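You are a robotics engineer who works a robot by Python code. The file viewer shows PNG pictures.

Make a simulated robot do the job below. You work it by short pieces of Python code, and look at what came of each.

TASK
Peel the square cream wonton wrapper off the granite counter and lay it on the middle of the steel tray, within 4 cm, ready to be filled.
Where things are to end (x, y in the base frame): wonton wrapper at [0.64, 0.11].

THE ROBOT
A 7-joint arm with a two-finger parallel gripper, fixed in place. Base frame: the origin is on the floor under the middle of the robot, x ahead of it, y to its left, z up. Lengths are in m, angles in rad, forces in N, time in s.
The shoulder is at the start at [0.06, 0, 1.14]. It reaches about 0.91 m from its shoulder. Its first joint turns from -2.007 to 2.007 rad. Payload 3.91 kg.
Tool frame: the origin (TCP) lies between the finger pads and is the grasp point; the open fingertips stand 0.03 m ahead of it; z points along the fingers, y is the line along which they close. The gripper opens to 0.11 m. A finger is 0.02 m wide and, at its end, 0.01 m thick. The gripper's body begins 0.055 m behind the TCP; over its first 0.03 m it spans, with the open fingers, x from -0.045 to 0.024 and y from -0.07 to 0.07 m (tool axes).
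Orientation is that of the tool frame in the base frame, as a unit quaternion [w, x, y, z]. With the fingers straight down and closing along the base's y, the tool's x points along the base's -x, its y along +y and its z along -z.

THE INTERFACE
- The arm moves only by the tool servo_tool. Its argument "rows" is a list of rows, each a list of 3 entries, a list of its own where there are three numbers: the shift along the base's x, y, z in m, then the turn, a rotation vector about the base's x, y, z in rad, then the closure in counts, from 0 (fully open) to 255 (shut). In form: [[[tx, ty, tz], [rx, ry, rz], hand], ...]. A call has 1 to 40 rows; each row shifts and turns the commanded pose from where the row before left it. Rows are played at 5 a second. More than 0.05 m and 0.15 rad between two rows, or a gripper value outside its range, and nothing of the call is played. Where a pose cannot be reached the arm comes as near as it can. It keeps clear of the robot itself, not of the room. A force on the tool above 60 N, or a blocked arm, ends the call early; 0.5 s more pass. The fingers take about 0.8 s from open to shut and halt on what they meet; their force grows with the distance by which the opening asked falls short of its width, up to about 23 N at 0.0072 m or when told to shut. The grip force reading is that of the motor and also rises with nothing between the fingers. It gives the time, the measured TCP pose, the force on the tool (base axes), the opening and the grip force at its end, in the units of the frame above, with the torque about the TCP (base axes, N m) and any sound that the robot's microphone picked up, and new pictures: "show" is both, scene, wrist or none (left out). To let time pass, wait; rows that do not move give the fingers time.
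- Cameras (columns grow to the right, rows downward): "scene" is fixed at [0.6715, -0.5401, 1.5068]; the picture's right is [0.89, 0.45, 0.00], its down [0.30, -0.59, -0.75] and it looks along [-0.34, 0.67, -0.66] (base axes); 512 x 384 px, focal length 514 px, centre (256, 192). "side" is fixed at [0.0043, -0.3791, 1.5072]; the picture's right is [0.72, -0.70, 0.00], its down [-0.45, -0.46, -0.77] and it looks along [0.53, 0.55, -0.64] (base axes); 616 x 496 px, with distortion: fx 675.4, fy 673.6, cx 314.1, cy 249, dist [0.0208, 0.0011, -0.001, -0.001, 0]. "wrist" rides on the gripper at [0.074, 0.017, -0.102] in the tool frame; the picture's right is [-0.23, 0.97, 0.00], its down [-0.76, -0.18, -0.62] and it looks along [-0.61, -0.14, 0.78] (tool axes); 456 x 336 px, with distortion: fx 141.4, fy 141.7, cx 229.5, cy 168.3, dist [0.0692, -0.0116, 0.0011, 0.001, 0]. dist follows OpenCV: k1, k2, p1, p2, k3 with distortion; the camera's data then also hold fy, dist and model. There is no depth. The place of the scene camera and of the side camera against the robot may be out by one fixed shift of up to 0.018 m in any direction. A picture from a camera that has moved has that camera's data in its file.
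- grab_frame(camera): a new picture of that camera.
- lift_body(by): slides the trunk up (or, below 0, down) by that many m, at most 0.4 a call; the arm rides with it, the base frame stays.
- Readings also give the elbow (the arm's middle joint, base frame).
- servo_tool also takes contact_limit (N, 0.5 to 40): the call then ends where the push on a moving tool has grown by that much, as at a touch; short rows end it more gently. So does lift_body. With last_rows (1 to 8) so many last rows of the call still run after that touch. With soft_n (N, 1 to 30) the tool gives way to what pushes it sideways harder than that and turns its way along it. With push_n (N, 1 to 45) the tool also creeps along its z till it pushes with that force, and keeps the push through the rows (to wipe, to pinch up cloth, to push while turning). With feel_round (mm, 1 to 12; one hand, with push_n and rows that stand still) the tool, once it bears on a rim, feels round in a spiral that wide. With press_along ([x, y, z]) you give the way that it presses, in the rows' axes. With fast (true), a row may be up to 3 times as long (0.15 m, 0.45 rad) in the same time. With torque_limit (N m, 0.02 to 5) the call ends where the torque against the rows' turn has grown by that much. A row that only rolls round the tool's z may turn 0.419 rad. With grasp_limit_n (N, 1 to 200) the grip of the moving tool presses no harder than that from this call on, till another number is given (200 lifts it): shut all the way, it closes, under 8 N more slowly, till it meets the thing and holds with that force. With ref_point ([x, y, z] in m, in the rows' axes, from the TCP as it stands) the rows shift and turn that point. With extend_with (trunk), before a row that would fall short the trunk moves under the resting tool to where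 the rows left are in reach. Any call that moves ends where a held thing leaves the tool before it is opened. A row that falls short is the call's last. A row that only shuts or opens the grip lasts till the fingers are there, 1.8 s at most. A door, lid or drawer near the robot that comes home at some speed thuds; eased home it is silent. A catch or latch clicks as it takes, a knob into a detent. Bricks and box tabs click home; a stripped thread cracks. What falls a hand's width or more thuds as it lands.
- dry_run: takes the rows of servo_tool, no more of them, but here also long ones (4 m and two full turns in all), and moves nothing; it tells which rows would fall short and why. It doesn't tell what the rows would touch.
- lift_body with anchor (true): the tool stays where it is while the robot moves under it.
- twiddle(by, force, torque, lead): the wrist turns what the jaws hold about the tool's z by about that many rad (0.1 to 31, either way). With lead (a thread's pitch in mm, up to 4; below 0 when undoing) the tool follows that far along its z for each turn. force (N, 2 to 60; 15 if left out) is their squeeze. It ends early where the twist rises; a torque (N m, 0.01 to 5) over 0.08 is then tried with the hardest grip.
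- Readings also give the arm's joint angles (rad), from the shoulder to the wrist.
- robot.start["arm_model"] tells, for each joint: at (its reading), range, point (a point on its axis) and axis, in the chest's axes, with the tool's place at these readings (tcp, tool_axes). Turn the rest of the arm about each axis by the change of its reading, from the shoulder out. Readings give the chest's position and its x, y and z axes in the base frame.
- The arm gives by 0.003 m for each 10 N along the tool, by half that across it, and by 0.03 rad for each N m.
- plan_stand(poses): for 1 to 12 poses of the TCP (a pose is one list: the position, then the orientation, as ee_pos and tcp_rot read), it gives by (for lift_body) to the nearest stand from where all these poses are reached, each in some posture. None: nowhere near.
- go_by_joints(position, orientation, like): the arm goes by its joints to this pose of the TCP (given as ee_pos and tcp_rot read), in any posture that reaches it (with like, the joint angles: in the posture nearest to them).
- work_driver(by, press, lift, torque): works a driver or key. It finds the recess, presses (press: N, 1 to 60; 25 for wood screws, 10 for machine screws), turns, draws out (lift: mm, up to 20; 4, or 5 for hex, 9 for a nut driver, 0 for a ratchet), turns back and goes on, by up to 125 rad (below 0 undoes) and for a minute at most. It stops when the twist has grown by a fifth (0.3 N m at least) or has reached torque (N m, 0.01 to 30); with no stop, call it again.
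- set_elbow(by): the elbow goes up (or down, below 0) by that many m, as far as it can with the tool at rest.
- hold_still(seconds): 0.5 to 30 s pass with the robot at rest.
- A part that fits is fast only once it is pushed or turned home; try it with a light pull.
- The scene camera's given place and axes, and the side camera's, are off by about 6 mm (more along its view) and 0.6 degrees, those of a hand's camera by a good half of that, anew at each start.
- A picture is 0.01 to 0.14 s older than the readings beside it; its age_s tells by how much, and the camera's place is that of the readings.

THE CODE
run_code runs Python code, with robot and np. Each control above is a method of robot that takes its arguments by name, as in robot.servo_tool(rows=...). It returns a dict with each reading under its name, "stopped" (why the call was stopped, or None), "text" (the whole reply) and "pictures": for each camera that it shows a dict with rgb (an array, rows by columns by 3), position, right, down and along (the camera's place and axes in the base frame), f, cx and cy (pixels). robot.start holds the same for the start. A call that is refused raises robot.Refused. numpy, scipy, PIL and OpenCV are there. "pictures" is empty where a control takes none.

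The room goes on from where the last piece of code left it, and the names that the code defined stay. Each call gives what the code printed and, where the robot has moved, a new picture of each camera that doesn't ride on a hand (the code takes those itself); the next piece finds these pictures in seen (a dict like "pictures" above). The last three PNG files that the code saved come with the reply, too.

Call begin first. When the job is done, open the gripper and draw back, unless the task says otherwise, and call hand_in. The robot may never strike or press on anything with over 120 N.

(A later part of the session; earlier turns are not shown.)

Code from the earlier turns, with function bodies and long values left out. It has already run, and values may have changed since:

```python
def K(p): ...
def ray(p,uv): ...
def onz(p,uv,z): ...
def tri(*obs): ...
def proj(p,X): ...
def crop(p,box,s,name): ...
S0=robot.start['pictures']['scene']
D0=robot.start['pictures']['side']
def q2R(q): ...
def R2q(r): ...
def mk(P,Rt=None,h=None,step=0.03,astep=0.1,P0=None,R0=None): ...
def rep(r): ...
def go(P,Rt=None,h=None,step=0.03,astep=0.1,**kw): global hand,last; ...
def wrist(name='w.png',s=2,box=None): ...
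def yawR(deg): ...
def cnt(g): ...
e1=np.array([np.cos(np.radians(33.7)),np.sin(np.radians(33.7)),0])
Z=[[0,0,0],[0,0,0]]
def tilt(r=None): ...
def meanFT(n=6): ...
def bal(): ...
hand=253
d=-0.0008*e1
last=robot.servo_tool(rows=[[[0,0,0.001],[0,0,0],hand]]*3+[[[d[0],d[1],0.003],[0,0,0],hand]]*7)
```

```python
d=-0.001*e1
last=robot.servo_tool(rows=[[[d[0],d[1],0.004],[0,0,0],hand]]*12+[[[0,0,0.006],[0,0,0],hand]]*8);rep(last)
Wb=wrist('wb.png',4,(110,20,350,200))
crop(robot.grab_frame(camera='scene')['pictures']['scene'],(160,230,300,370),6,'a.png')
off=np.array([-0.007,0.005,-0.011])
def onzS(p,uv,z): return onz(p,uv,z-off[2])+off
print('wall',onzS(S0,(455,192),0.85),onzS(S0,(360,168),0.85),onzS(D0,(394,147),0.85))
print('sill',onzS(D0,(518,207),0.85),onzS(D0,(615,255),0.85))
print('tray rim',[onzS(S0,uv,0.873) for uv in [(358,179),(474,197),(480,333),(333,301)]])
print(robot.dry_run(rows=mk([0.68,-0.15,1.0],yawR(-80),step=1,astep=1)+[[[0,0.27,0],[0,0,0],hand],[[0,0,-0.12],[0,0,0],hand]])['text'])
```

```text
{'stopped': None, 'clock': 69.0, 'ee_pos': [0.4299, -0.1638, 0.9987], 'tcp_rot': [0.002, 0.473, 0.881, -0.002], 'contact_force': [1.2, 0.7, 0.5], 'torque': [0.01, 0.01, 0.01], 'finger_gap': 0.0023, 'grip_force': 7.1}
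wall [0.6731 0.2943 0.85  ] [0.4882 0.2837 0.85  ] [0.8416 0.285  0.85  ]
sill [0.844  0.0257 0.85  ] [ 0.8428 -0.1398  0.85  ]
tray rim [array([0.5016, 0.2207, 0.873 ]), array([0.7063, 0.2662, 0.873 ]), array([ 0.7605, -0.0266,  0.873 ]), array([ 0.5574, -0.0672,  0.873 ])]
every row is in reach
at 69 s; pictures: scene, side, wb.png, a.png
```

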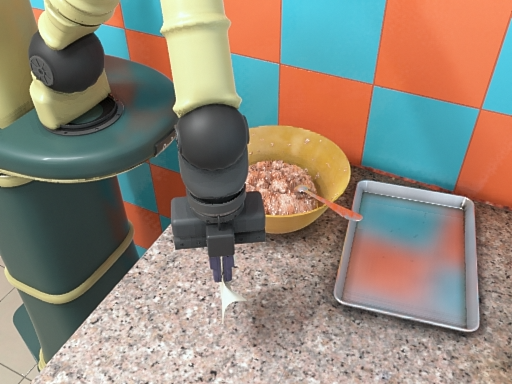

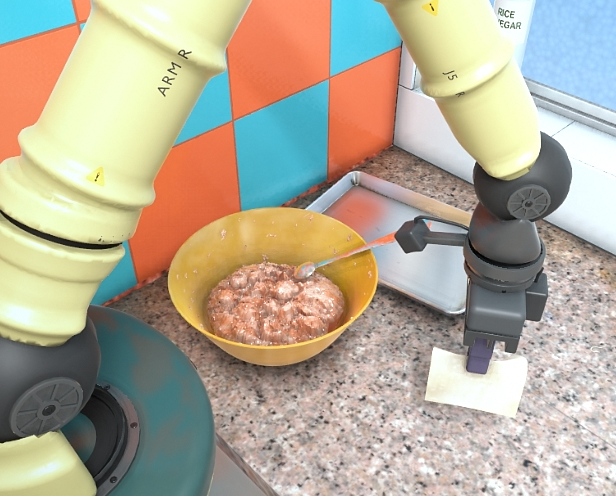

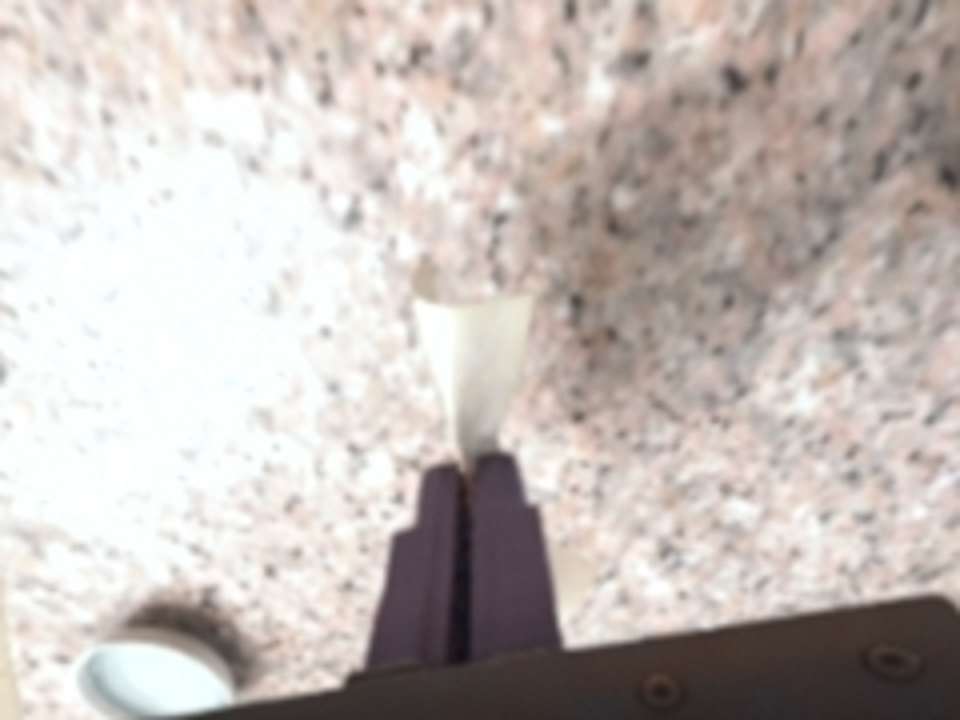

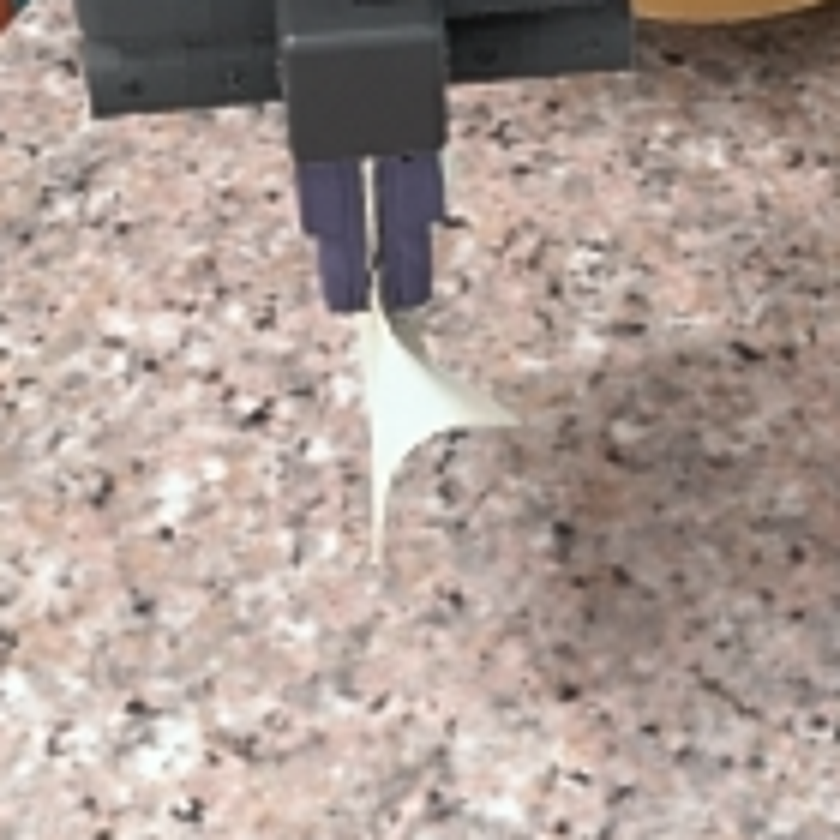

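```python
u=np.array([np.cos(np.radians(12)),np.sin(np.radians(12)),0]);v=np.array([-u[1],u[0],0])
RT=yawR(12-90)
go([0.66,-0.14,1.02],RT,step=0.015,astep=0.05)
go([0.66,0.108,1.02],RT,step=0.015)
Wc=wrist('wc.png',2)
print(last['text'])
```

```text
{'stopped': None, 'clock': 72.7, 'ee_pos': [0.6618, -0.1404, 1.0197], 'tcp_rot': [-0.004, 0.627, 0.779, 0.001], 'contact_force': [0.9, -1.3, 0.9], 'torque': [0.0, 0.02, 0.01], 'finger_gap': 0.0023, 'grip_force': 7.4}
{'stopped': None, 'clock': 76.6, 'ee_pos': [0.6606, 0.1077, 1.0201], 'tcp_rot': [0.002, 0.631, 0.776, -0.001], 'contact_force': [-0.4, 0.6, 0.6], 'torque': [-0.02, -0.02, -0.01], 'finger_gap': 0.0023, 'grip_force': 7.3}
clock: 76.6
ee_pos: [0.6606, 0.1077, 1.0201]
tcp_rot: [0.002, 0.631, 0.776, -0.001]
contact_force: [-0.4, 0.6, 0.6]
torque: [-0.02, -0.02, -0.01]
finger_gap: 0.0023
grip_force: 7.3
joint angles: [-0.469, 0.953, -0.574, 1.239, 0.52, 1.093, 1.218]
elbow: [0.3664, 0.1328, 1.3409]
joints allow a turn about the tool's z of: [2.094, -5.061]
trunk travel left (down, up): [-0.724, 0.266]
chest position: [0.0011, 0.0001, 1.1381]
chest axes: [[1.0, -0.0012, -0.0003], [0.0012, 1.0, 0.0001], [0.0003, -0.0001, 1.0]]
at 77 s; pictures: scene, side, wc.png
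```

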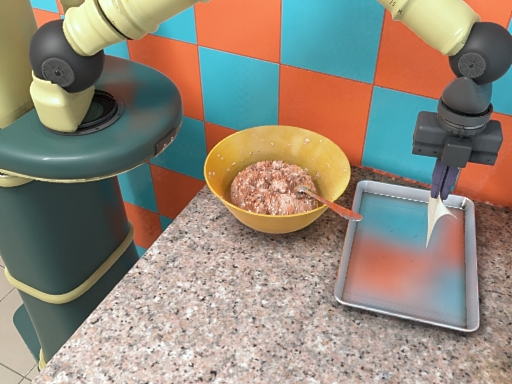

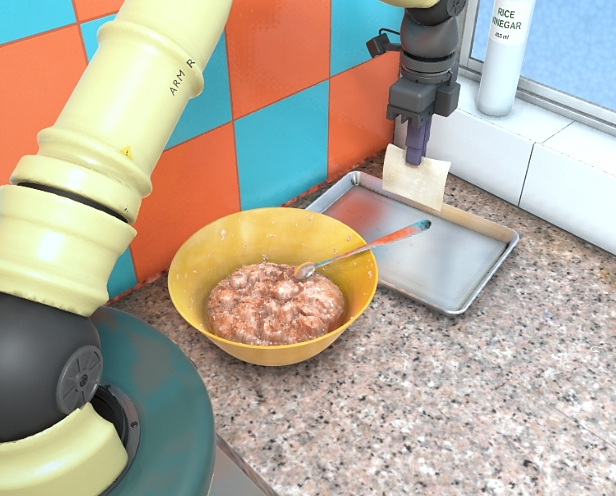

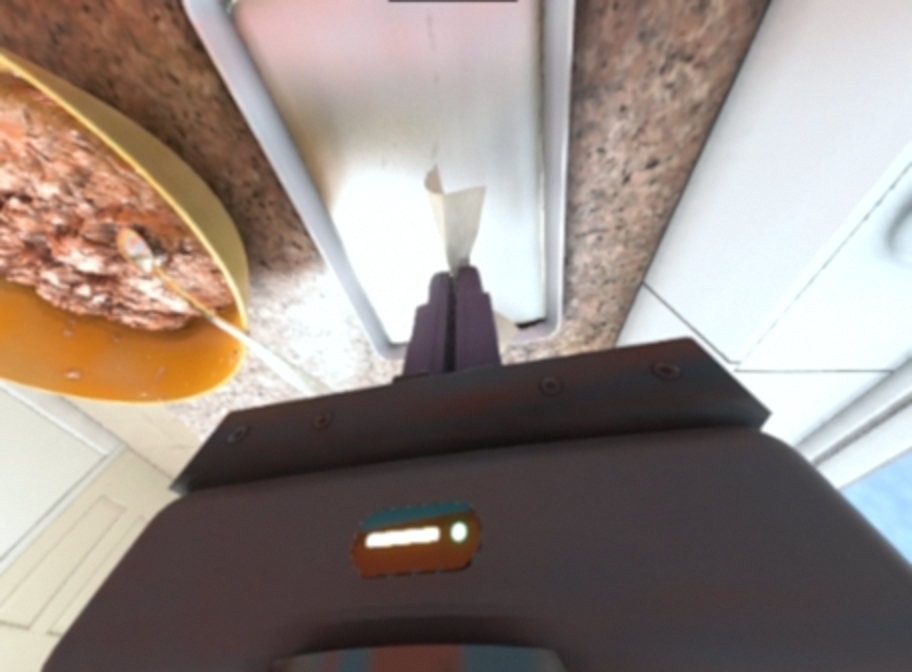

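```python
print([onz(Wc,uv,0.873) for uv in [(183/2,0),(383/2,358/2),(563/2,335/2),(574/2,0)]])
C=np.array([0.637,0.106,0])
Fin=C+0.025*u
St=Fin-0.058*u
go([St[0],St[1],1.0],RT,step=0.012)
go([St[0],St[1],0.952],RT,step=0.008)
Wc=wrist('wc.png',4,(110,20,350,200))
crop(robot.grab_frame(camera='scene')['pictures']['scene'],(330,160,490,320),6,'a.png')
crop(robot.grab_frame(camera='side')['pictures']['side'],(300,130,500,320),5,'b.png')
```

```text
[array([0.5115, 0.2249, 0.873 ]), array([ 0.5671, -0.0471,  0.873 ]), array([ 0.7741, -0.0172,  0.873 ]), array([0.728 , 0.2217, 0.873 ])]
{'stopped': None, 'clock': 82.3, 'ee_pos': [0.6045, 0.1001, 0.9988], 'tcp_rot': [-0.001, 0.628, 0.778, 0.001], 'contact_force': [-0.6, -0.5, 0.0], 'torque': [0.02, 0.01, 0.0], 'finger_gap': 0.0023, 'grip_force': 7.3}
{'stopped': None, 'clock': 84.0, 'ee_pos': [0.6055, 0.0973, 0.952], 'tcp_rot': [-0.002, 0.628, 0.778, 0.001], 'contact_force': [0.2, -0.1, -1.0], 'torque': [0.01, 0.02, 0.01], 'finger_gap': 0.0023, 'grip_force': 7.0}
at 85 s; pictures: scene, side, wc.png, a.png, b.png
```

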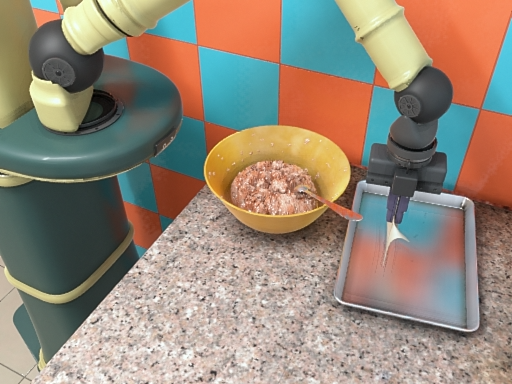

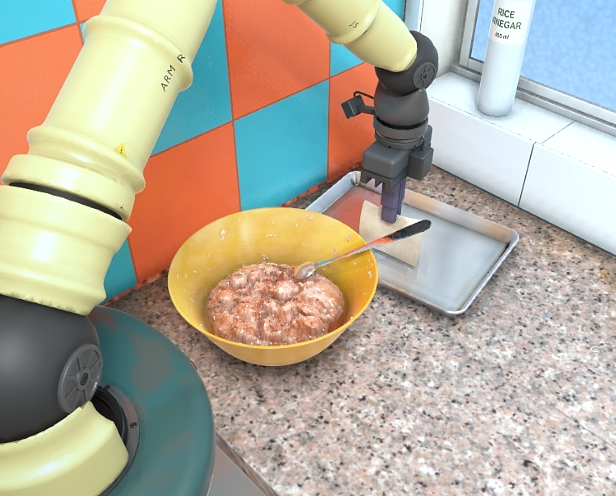

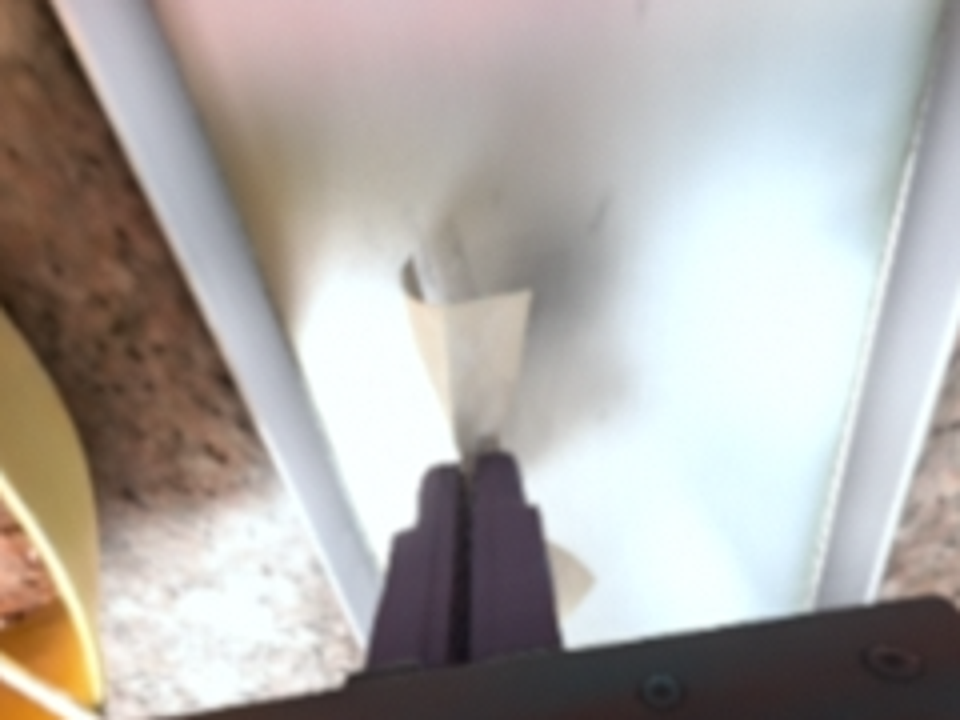

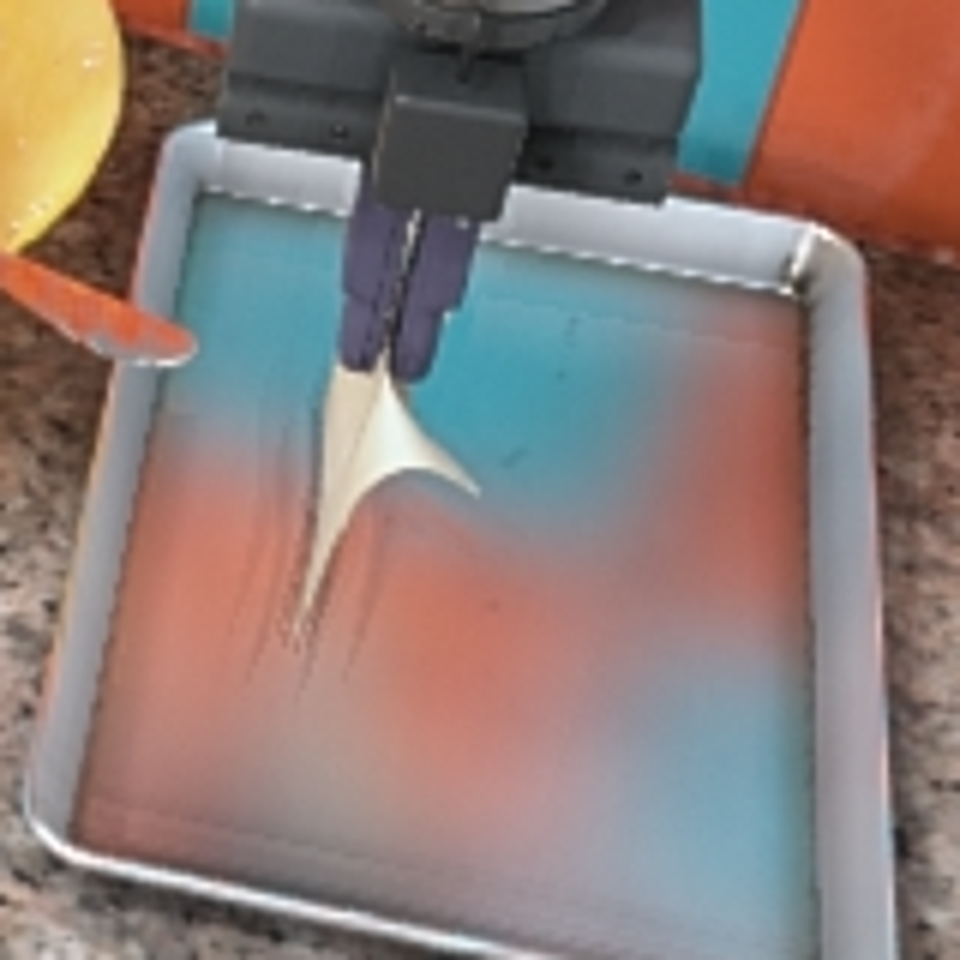

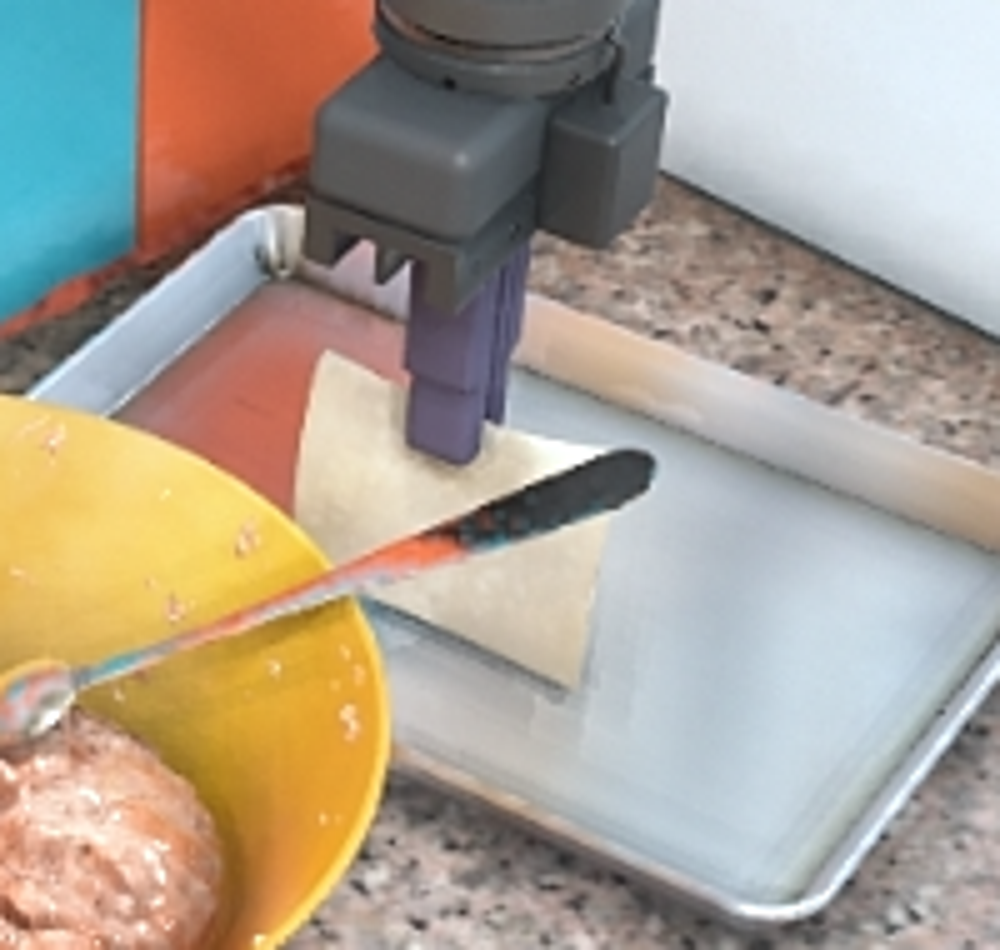

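```python
def path(pts,s0,z0,n=3):
    rows=[]
    for s,z in pts:
        d=((s-s0)*u+[0,0,z-z0])/n;rows+=[[d.tolist(),[0,0,0],hand]]*n;s0,z0=s,z
    return rows
last=robot.servo_tool(rows=path([(0,0.947),(0.008,0.941),(0.02,0.935),(0.032,0.926)],0,0.952));rep(last)
def looks():
    global Wc,Sc,Dc
    Wc=wrist('wc.png',4,(110,20,350,200))
    Sc=robot.grab_frame(camera='scene')['pictures']['scene'];Dc=robot.grab_frame(camera='side')['pictures']['side']
    crop(Sc,(330,170,490,330),6,'a.png');crop(Dc,(300,130,500,320),5,'b.png')
looks()
```

```text
{'stopped': None, 'clock': 91.7, 'ee_pos': [0.6365, 0.1038, 0.9261], 'tcp_rot': [-0.003, 0.631, 0.776, 0.001], 'contact_force': [0.2, 0.2, -0.5], 'torque': [-0.02, -0.01, -0.02], 'finger_gap': 0.0023, 'grip_force': 8.2}
at 92 s; pictures: scene, side, wc.png, a.png, b.png
```

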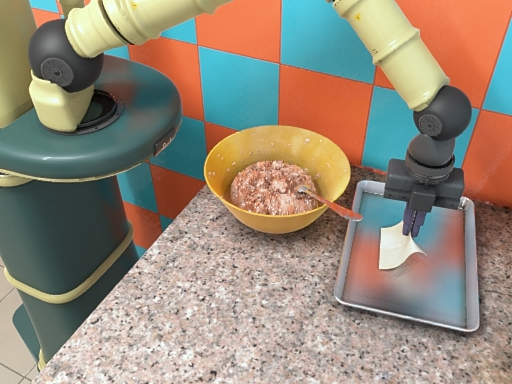

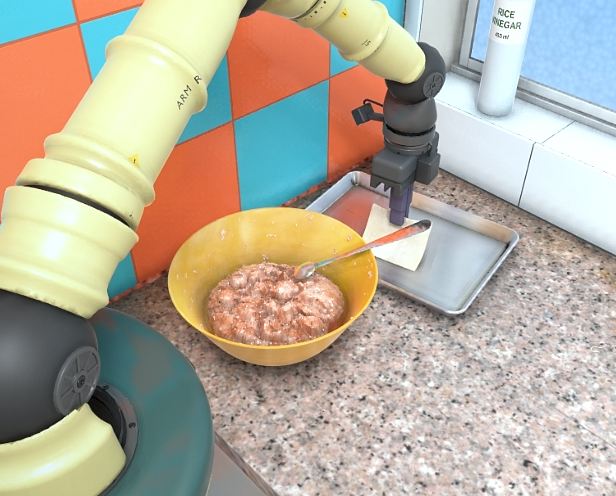

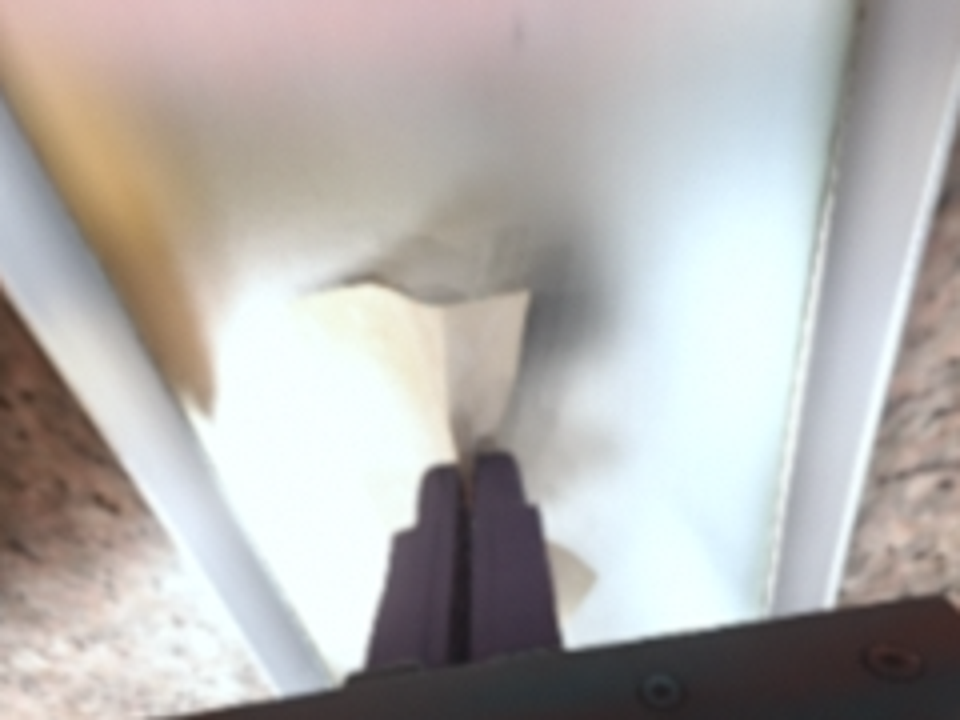

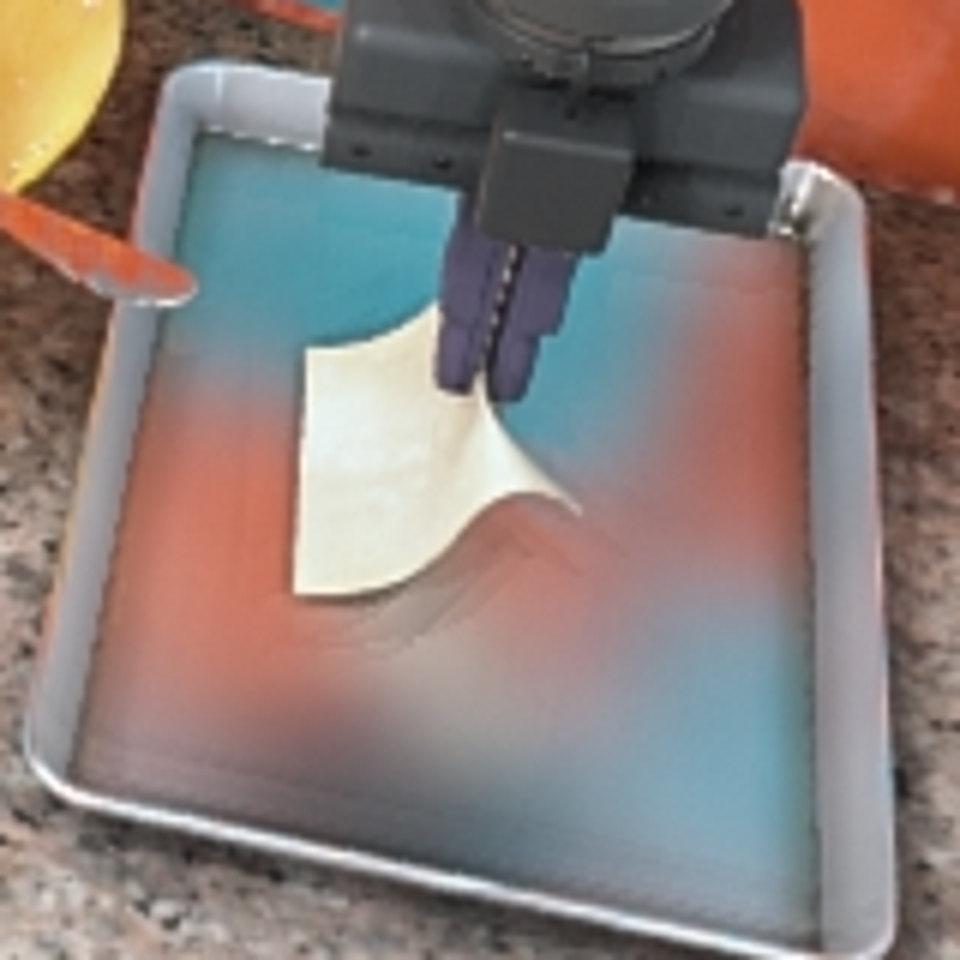

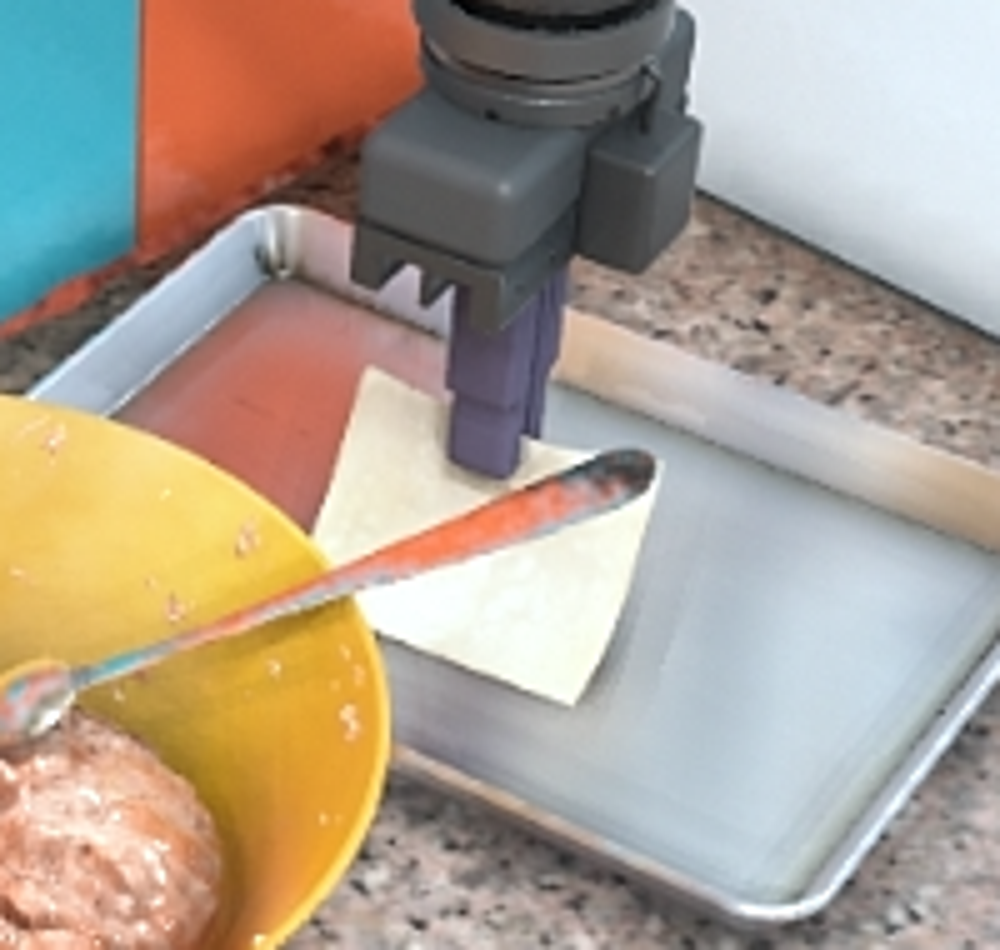

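```python
last=robot.servo_tool(rows=path([(0.042,0.915),(0.050,0.903),(0.055,0.891)],0.032,0.926));rep(last)
looks()
```

```text
{'stopped': None, 'clock': 94.1, 'ee_pos': [0.6577, 0.1093, 0.8915], 'tcp_rot': [-0.002, 0.631, 0.776, 0.0], 'contact_force': [-0.8, -0.2, 0.6], 'torque': [0.0, 0.02, 0.0], 'finger_gap': 0.0023, 'grip_force': 7.4}
at 94 s; pictures: scene, side, wc.png, a.png, b.png
```

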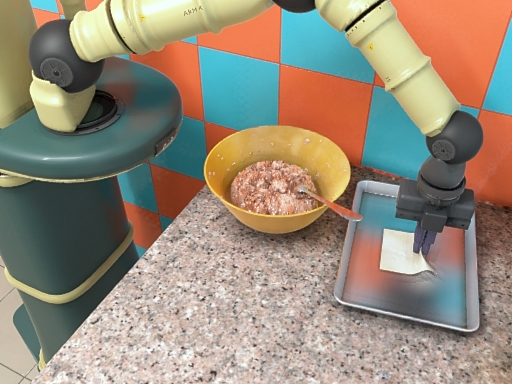

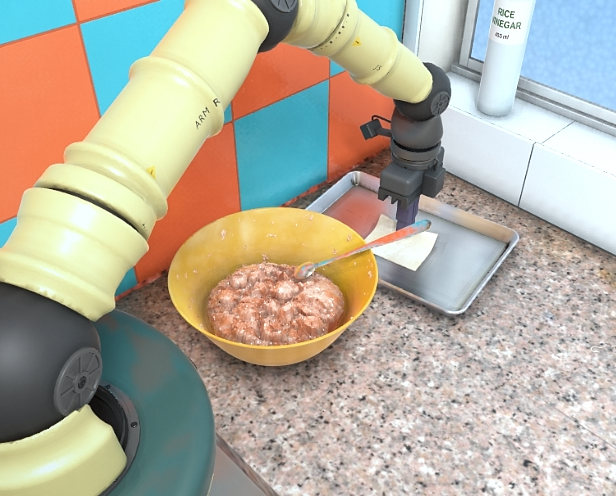

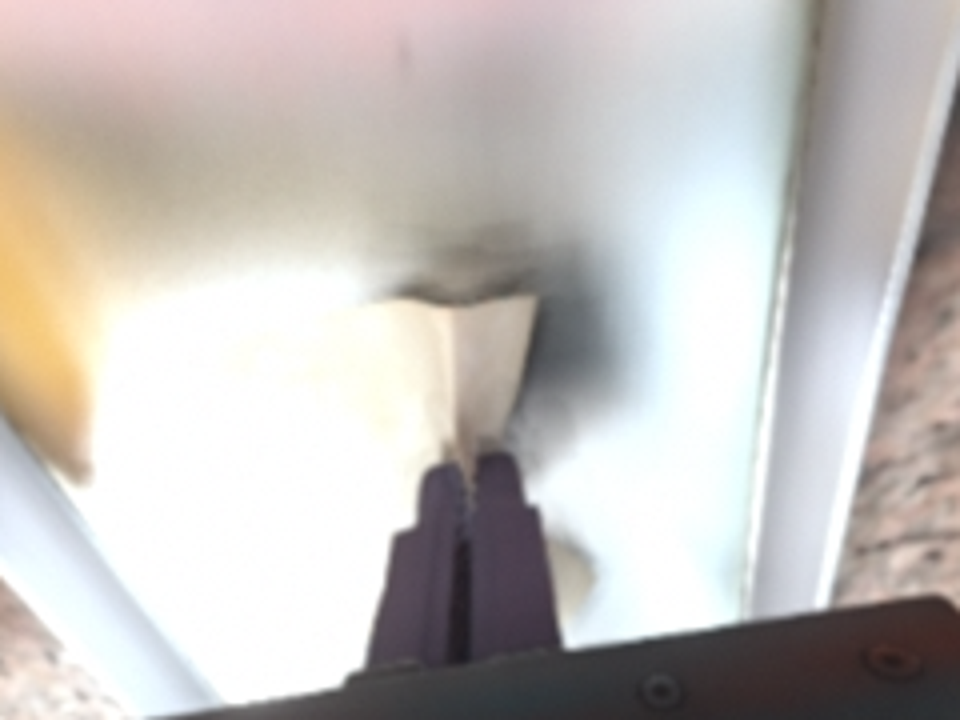

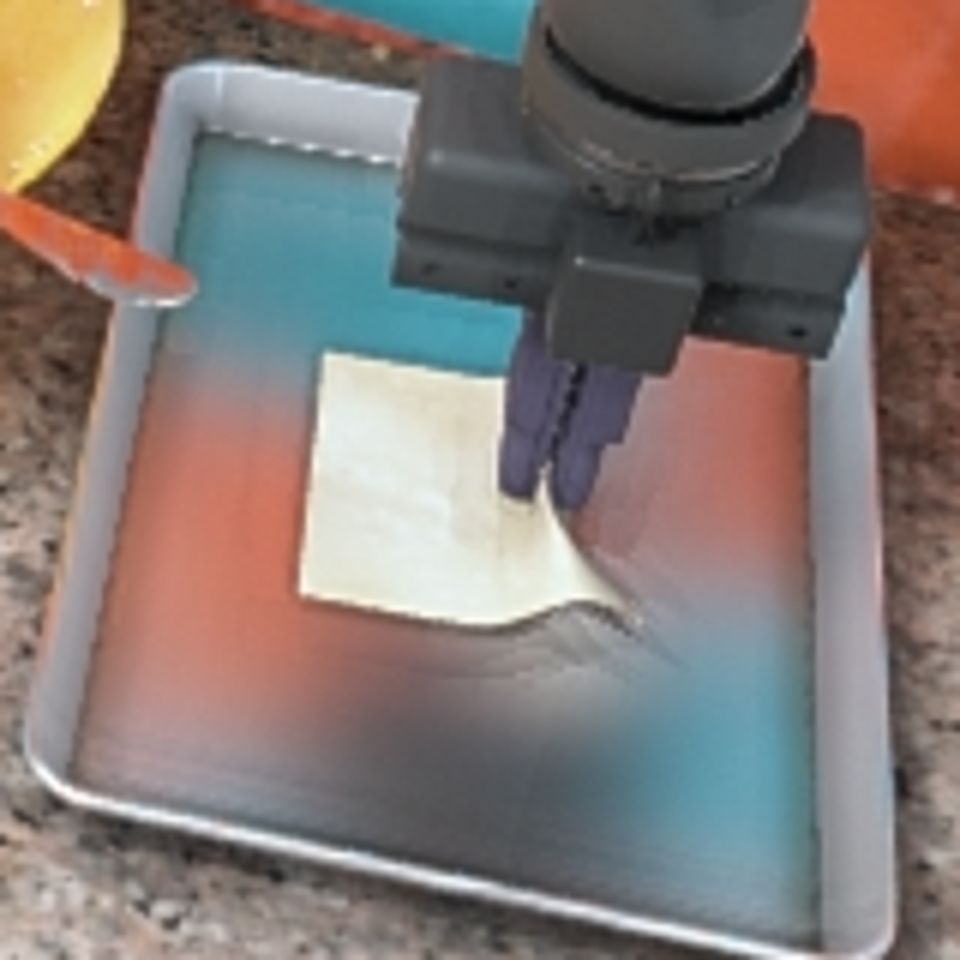

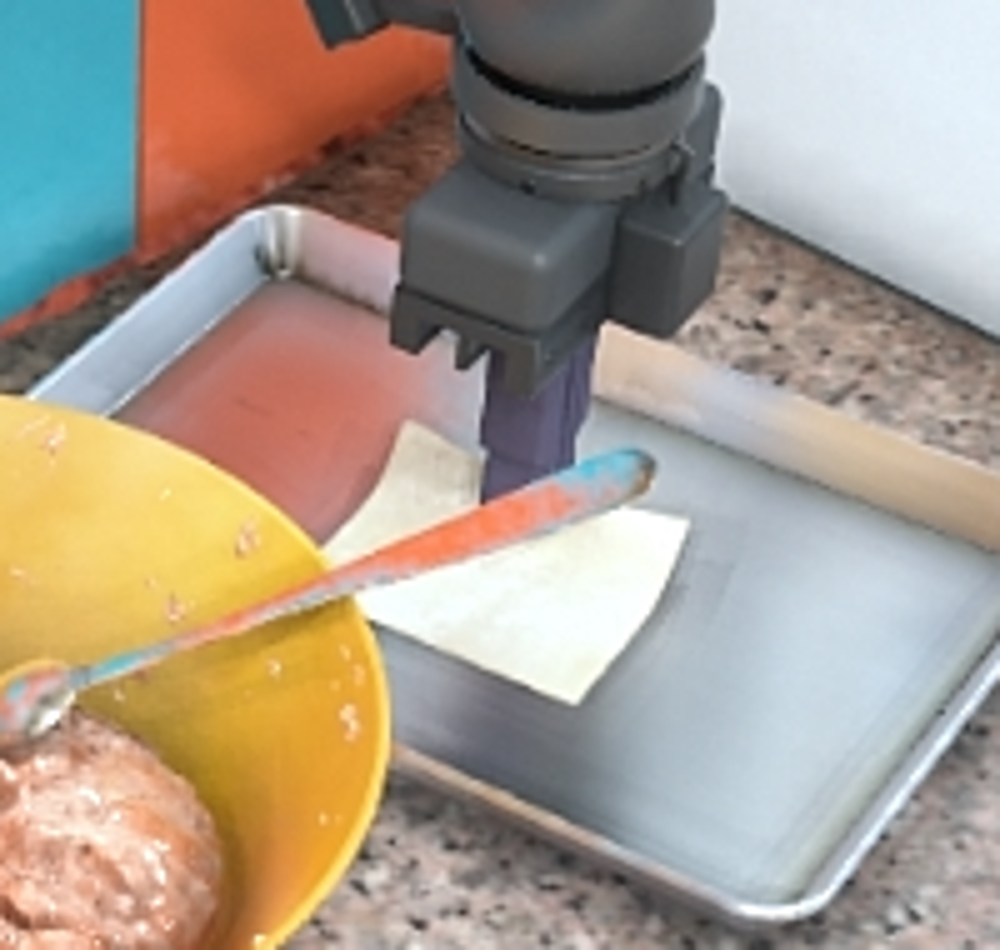

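```python
a=onzS(Sc,(330+324/6-.5,170+352/6-.5),0.853);b=onzS(Sc,(330+300/6-.5,170+595/6-.5),0.853)
print(a,b,(a+b)/2+0.05*u)
F0,T0,r=meanFT(4)
d=0.001*u
last=robot.servo_tool(rows=[[[d[0],d[1],-0.001],[0,0,0],hand]]*3+[[[0,0,-0.001],[0,0,0],hand]]*10,contact_limit=2.5);rep(last)
F,T,r=meanFT(4);print(F-F0,T-T0,tilt(r))
looks()
```

```text
[0.5789 0.1353 0.853 ] [0.5991 0.0422 0.853 ] [0.6379 0.0991 0.853 ]
{'stopped': "stopped in row 12: the force on the tool changed by as much as was asked; the commanded pose now lies on the row's line, as far along as the tool got", 'clock': 98.9, 'ee_pos': [0.6603, 0.1116, 0.8835], 'tcp_rot': [-0.001, 0.631, 0.775, 0.002], 'contact_force': [-0.5, 0.0, 1.3], 'torque': [0.01, 0.0, 0.0], 'finger_gap': 0.0023, 'grip_force': 7.3}
[-0.4 -0.4  1. ] [-0.0025 -0.0025  0.01  ] -0.001261573588127213
at 101 s; pictures: scene, side, wc.png, a.png, b.png
```

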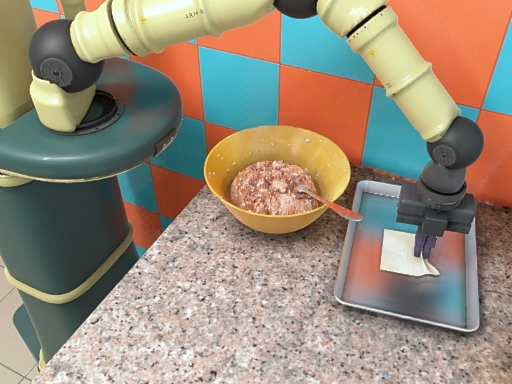

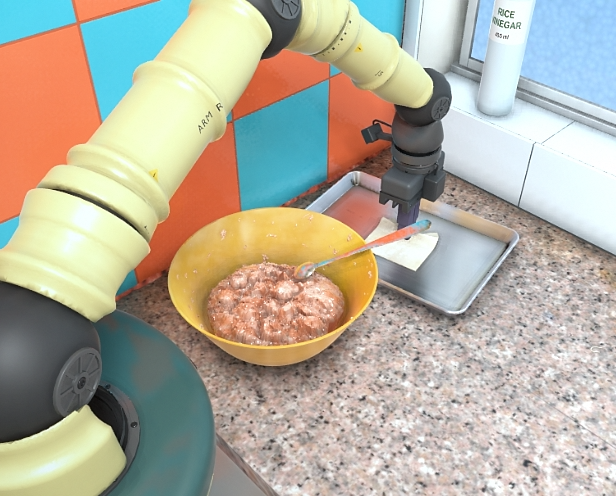

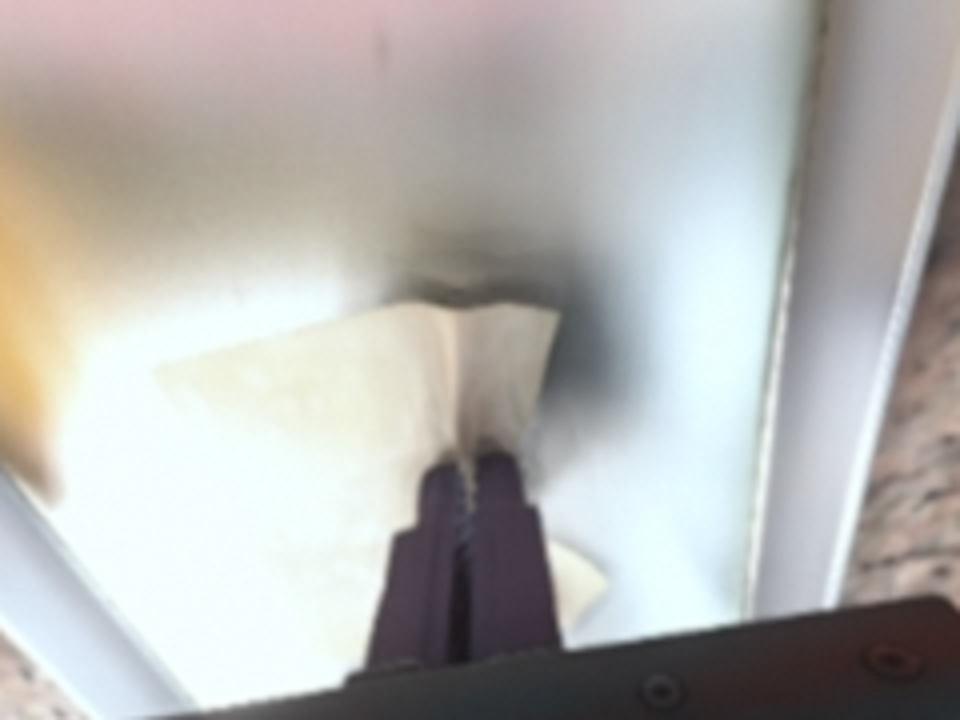

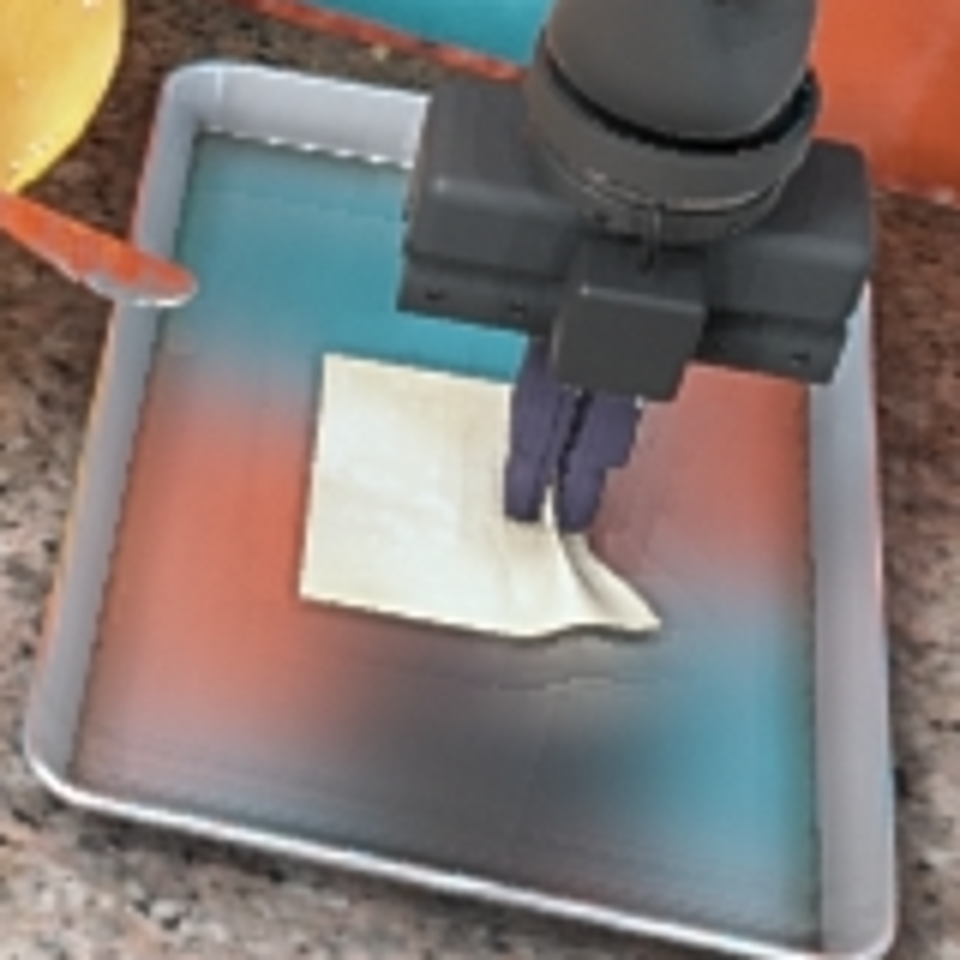

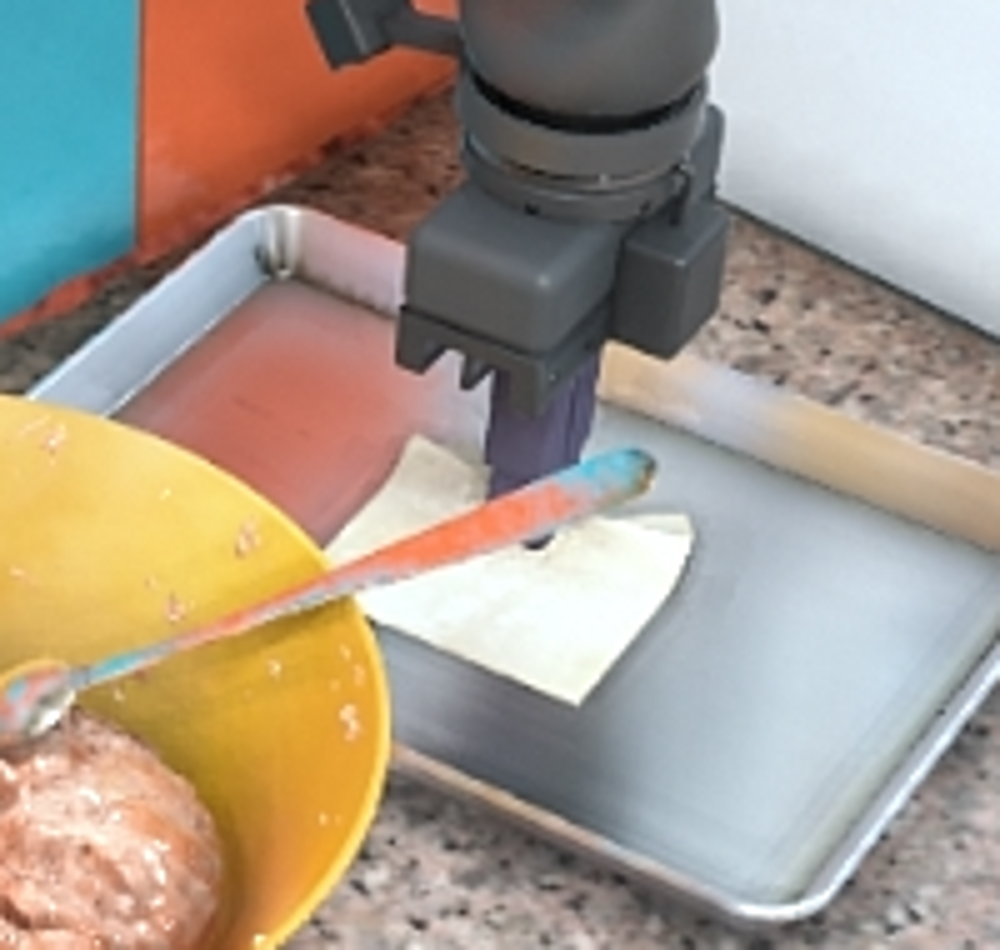

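```python
rows=[]
for g in (0.006,0.010,0.014,0.018,0.022,0.026):
    hand=cnt(g);d=0.0016*u
    rows+=[[d.tolist(),[0,0,0],hand]]
rows+=[Z+[hand]]*3
last=robot.servo_tool(rows=rows);rep(last)
looks()
```

```text
{'stopped': None, 'clock': 103.7, 'ee_pos': [0.6698, 0.1129, 0.8834], 'tcp_rot': [-0.001, 0.63, 0.776, 0.0], 'contact_force': [-0.1, 0.5, 0.6], 'torque': [0.02, -0.01, 0.0], 'finger_gap': 0.0254, 'grip_force': 0.0}
at 104 s; pictures: scene, side, wc.png, a.png, b.png
```

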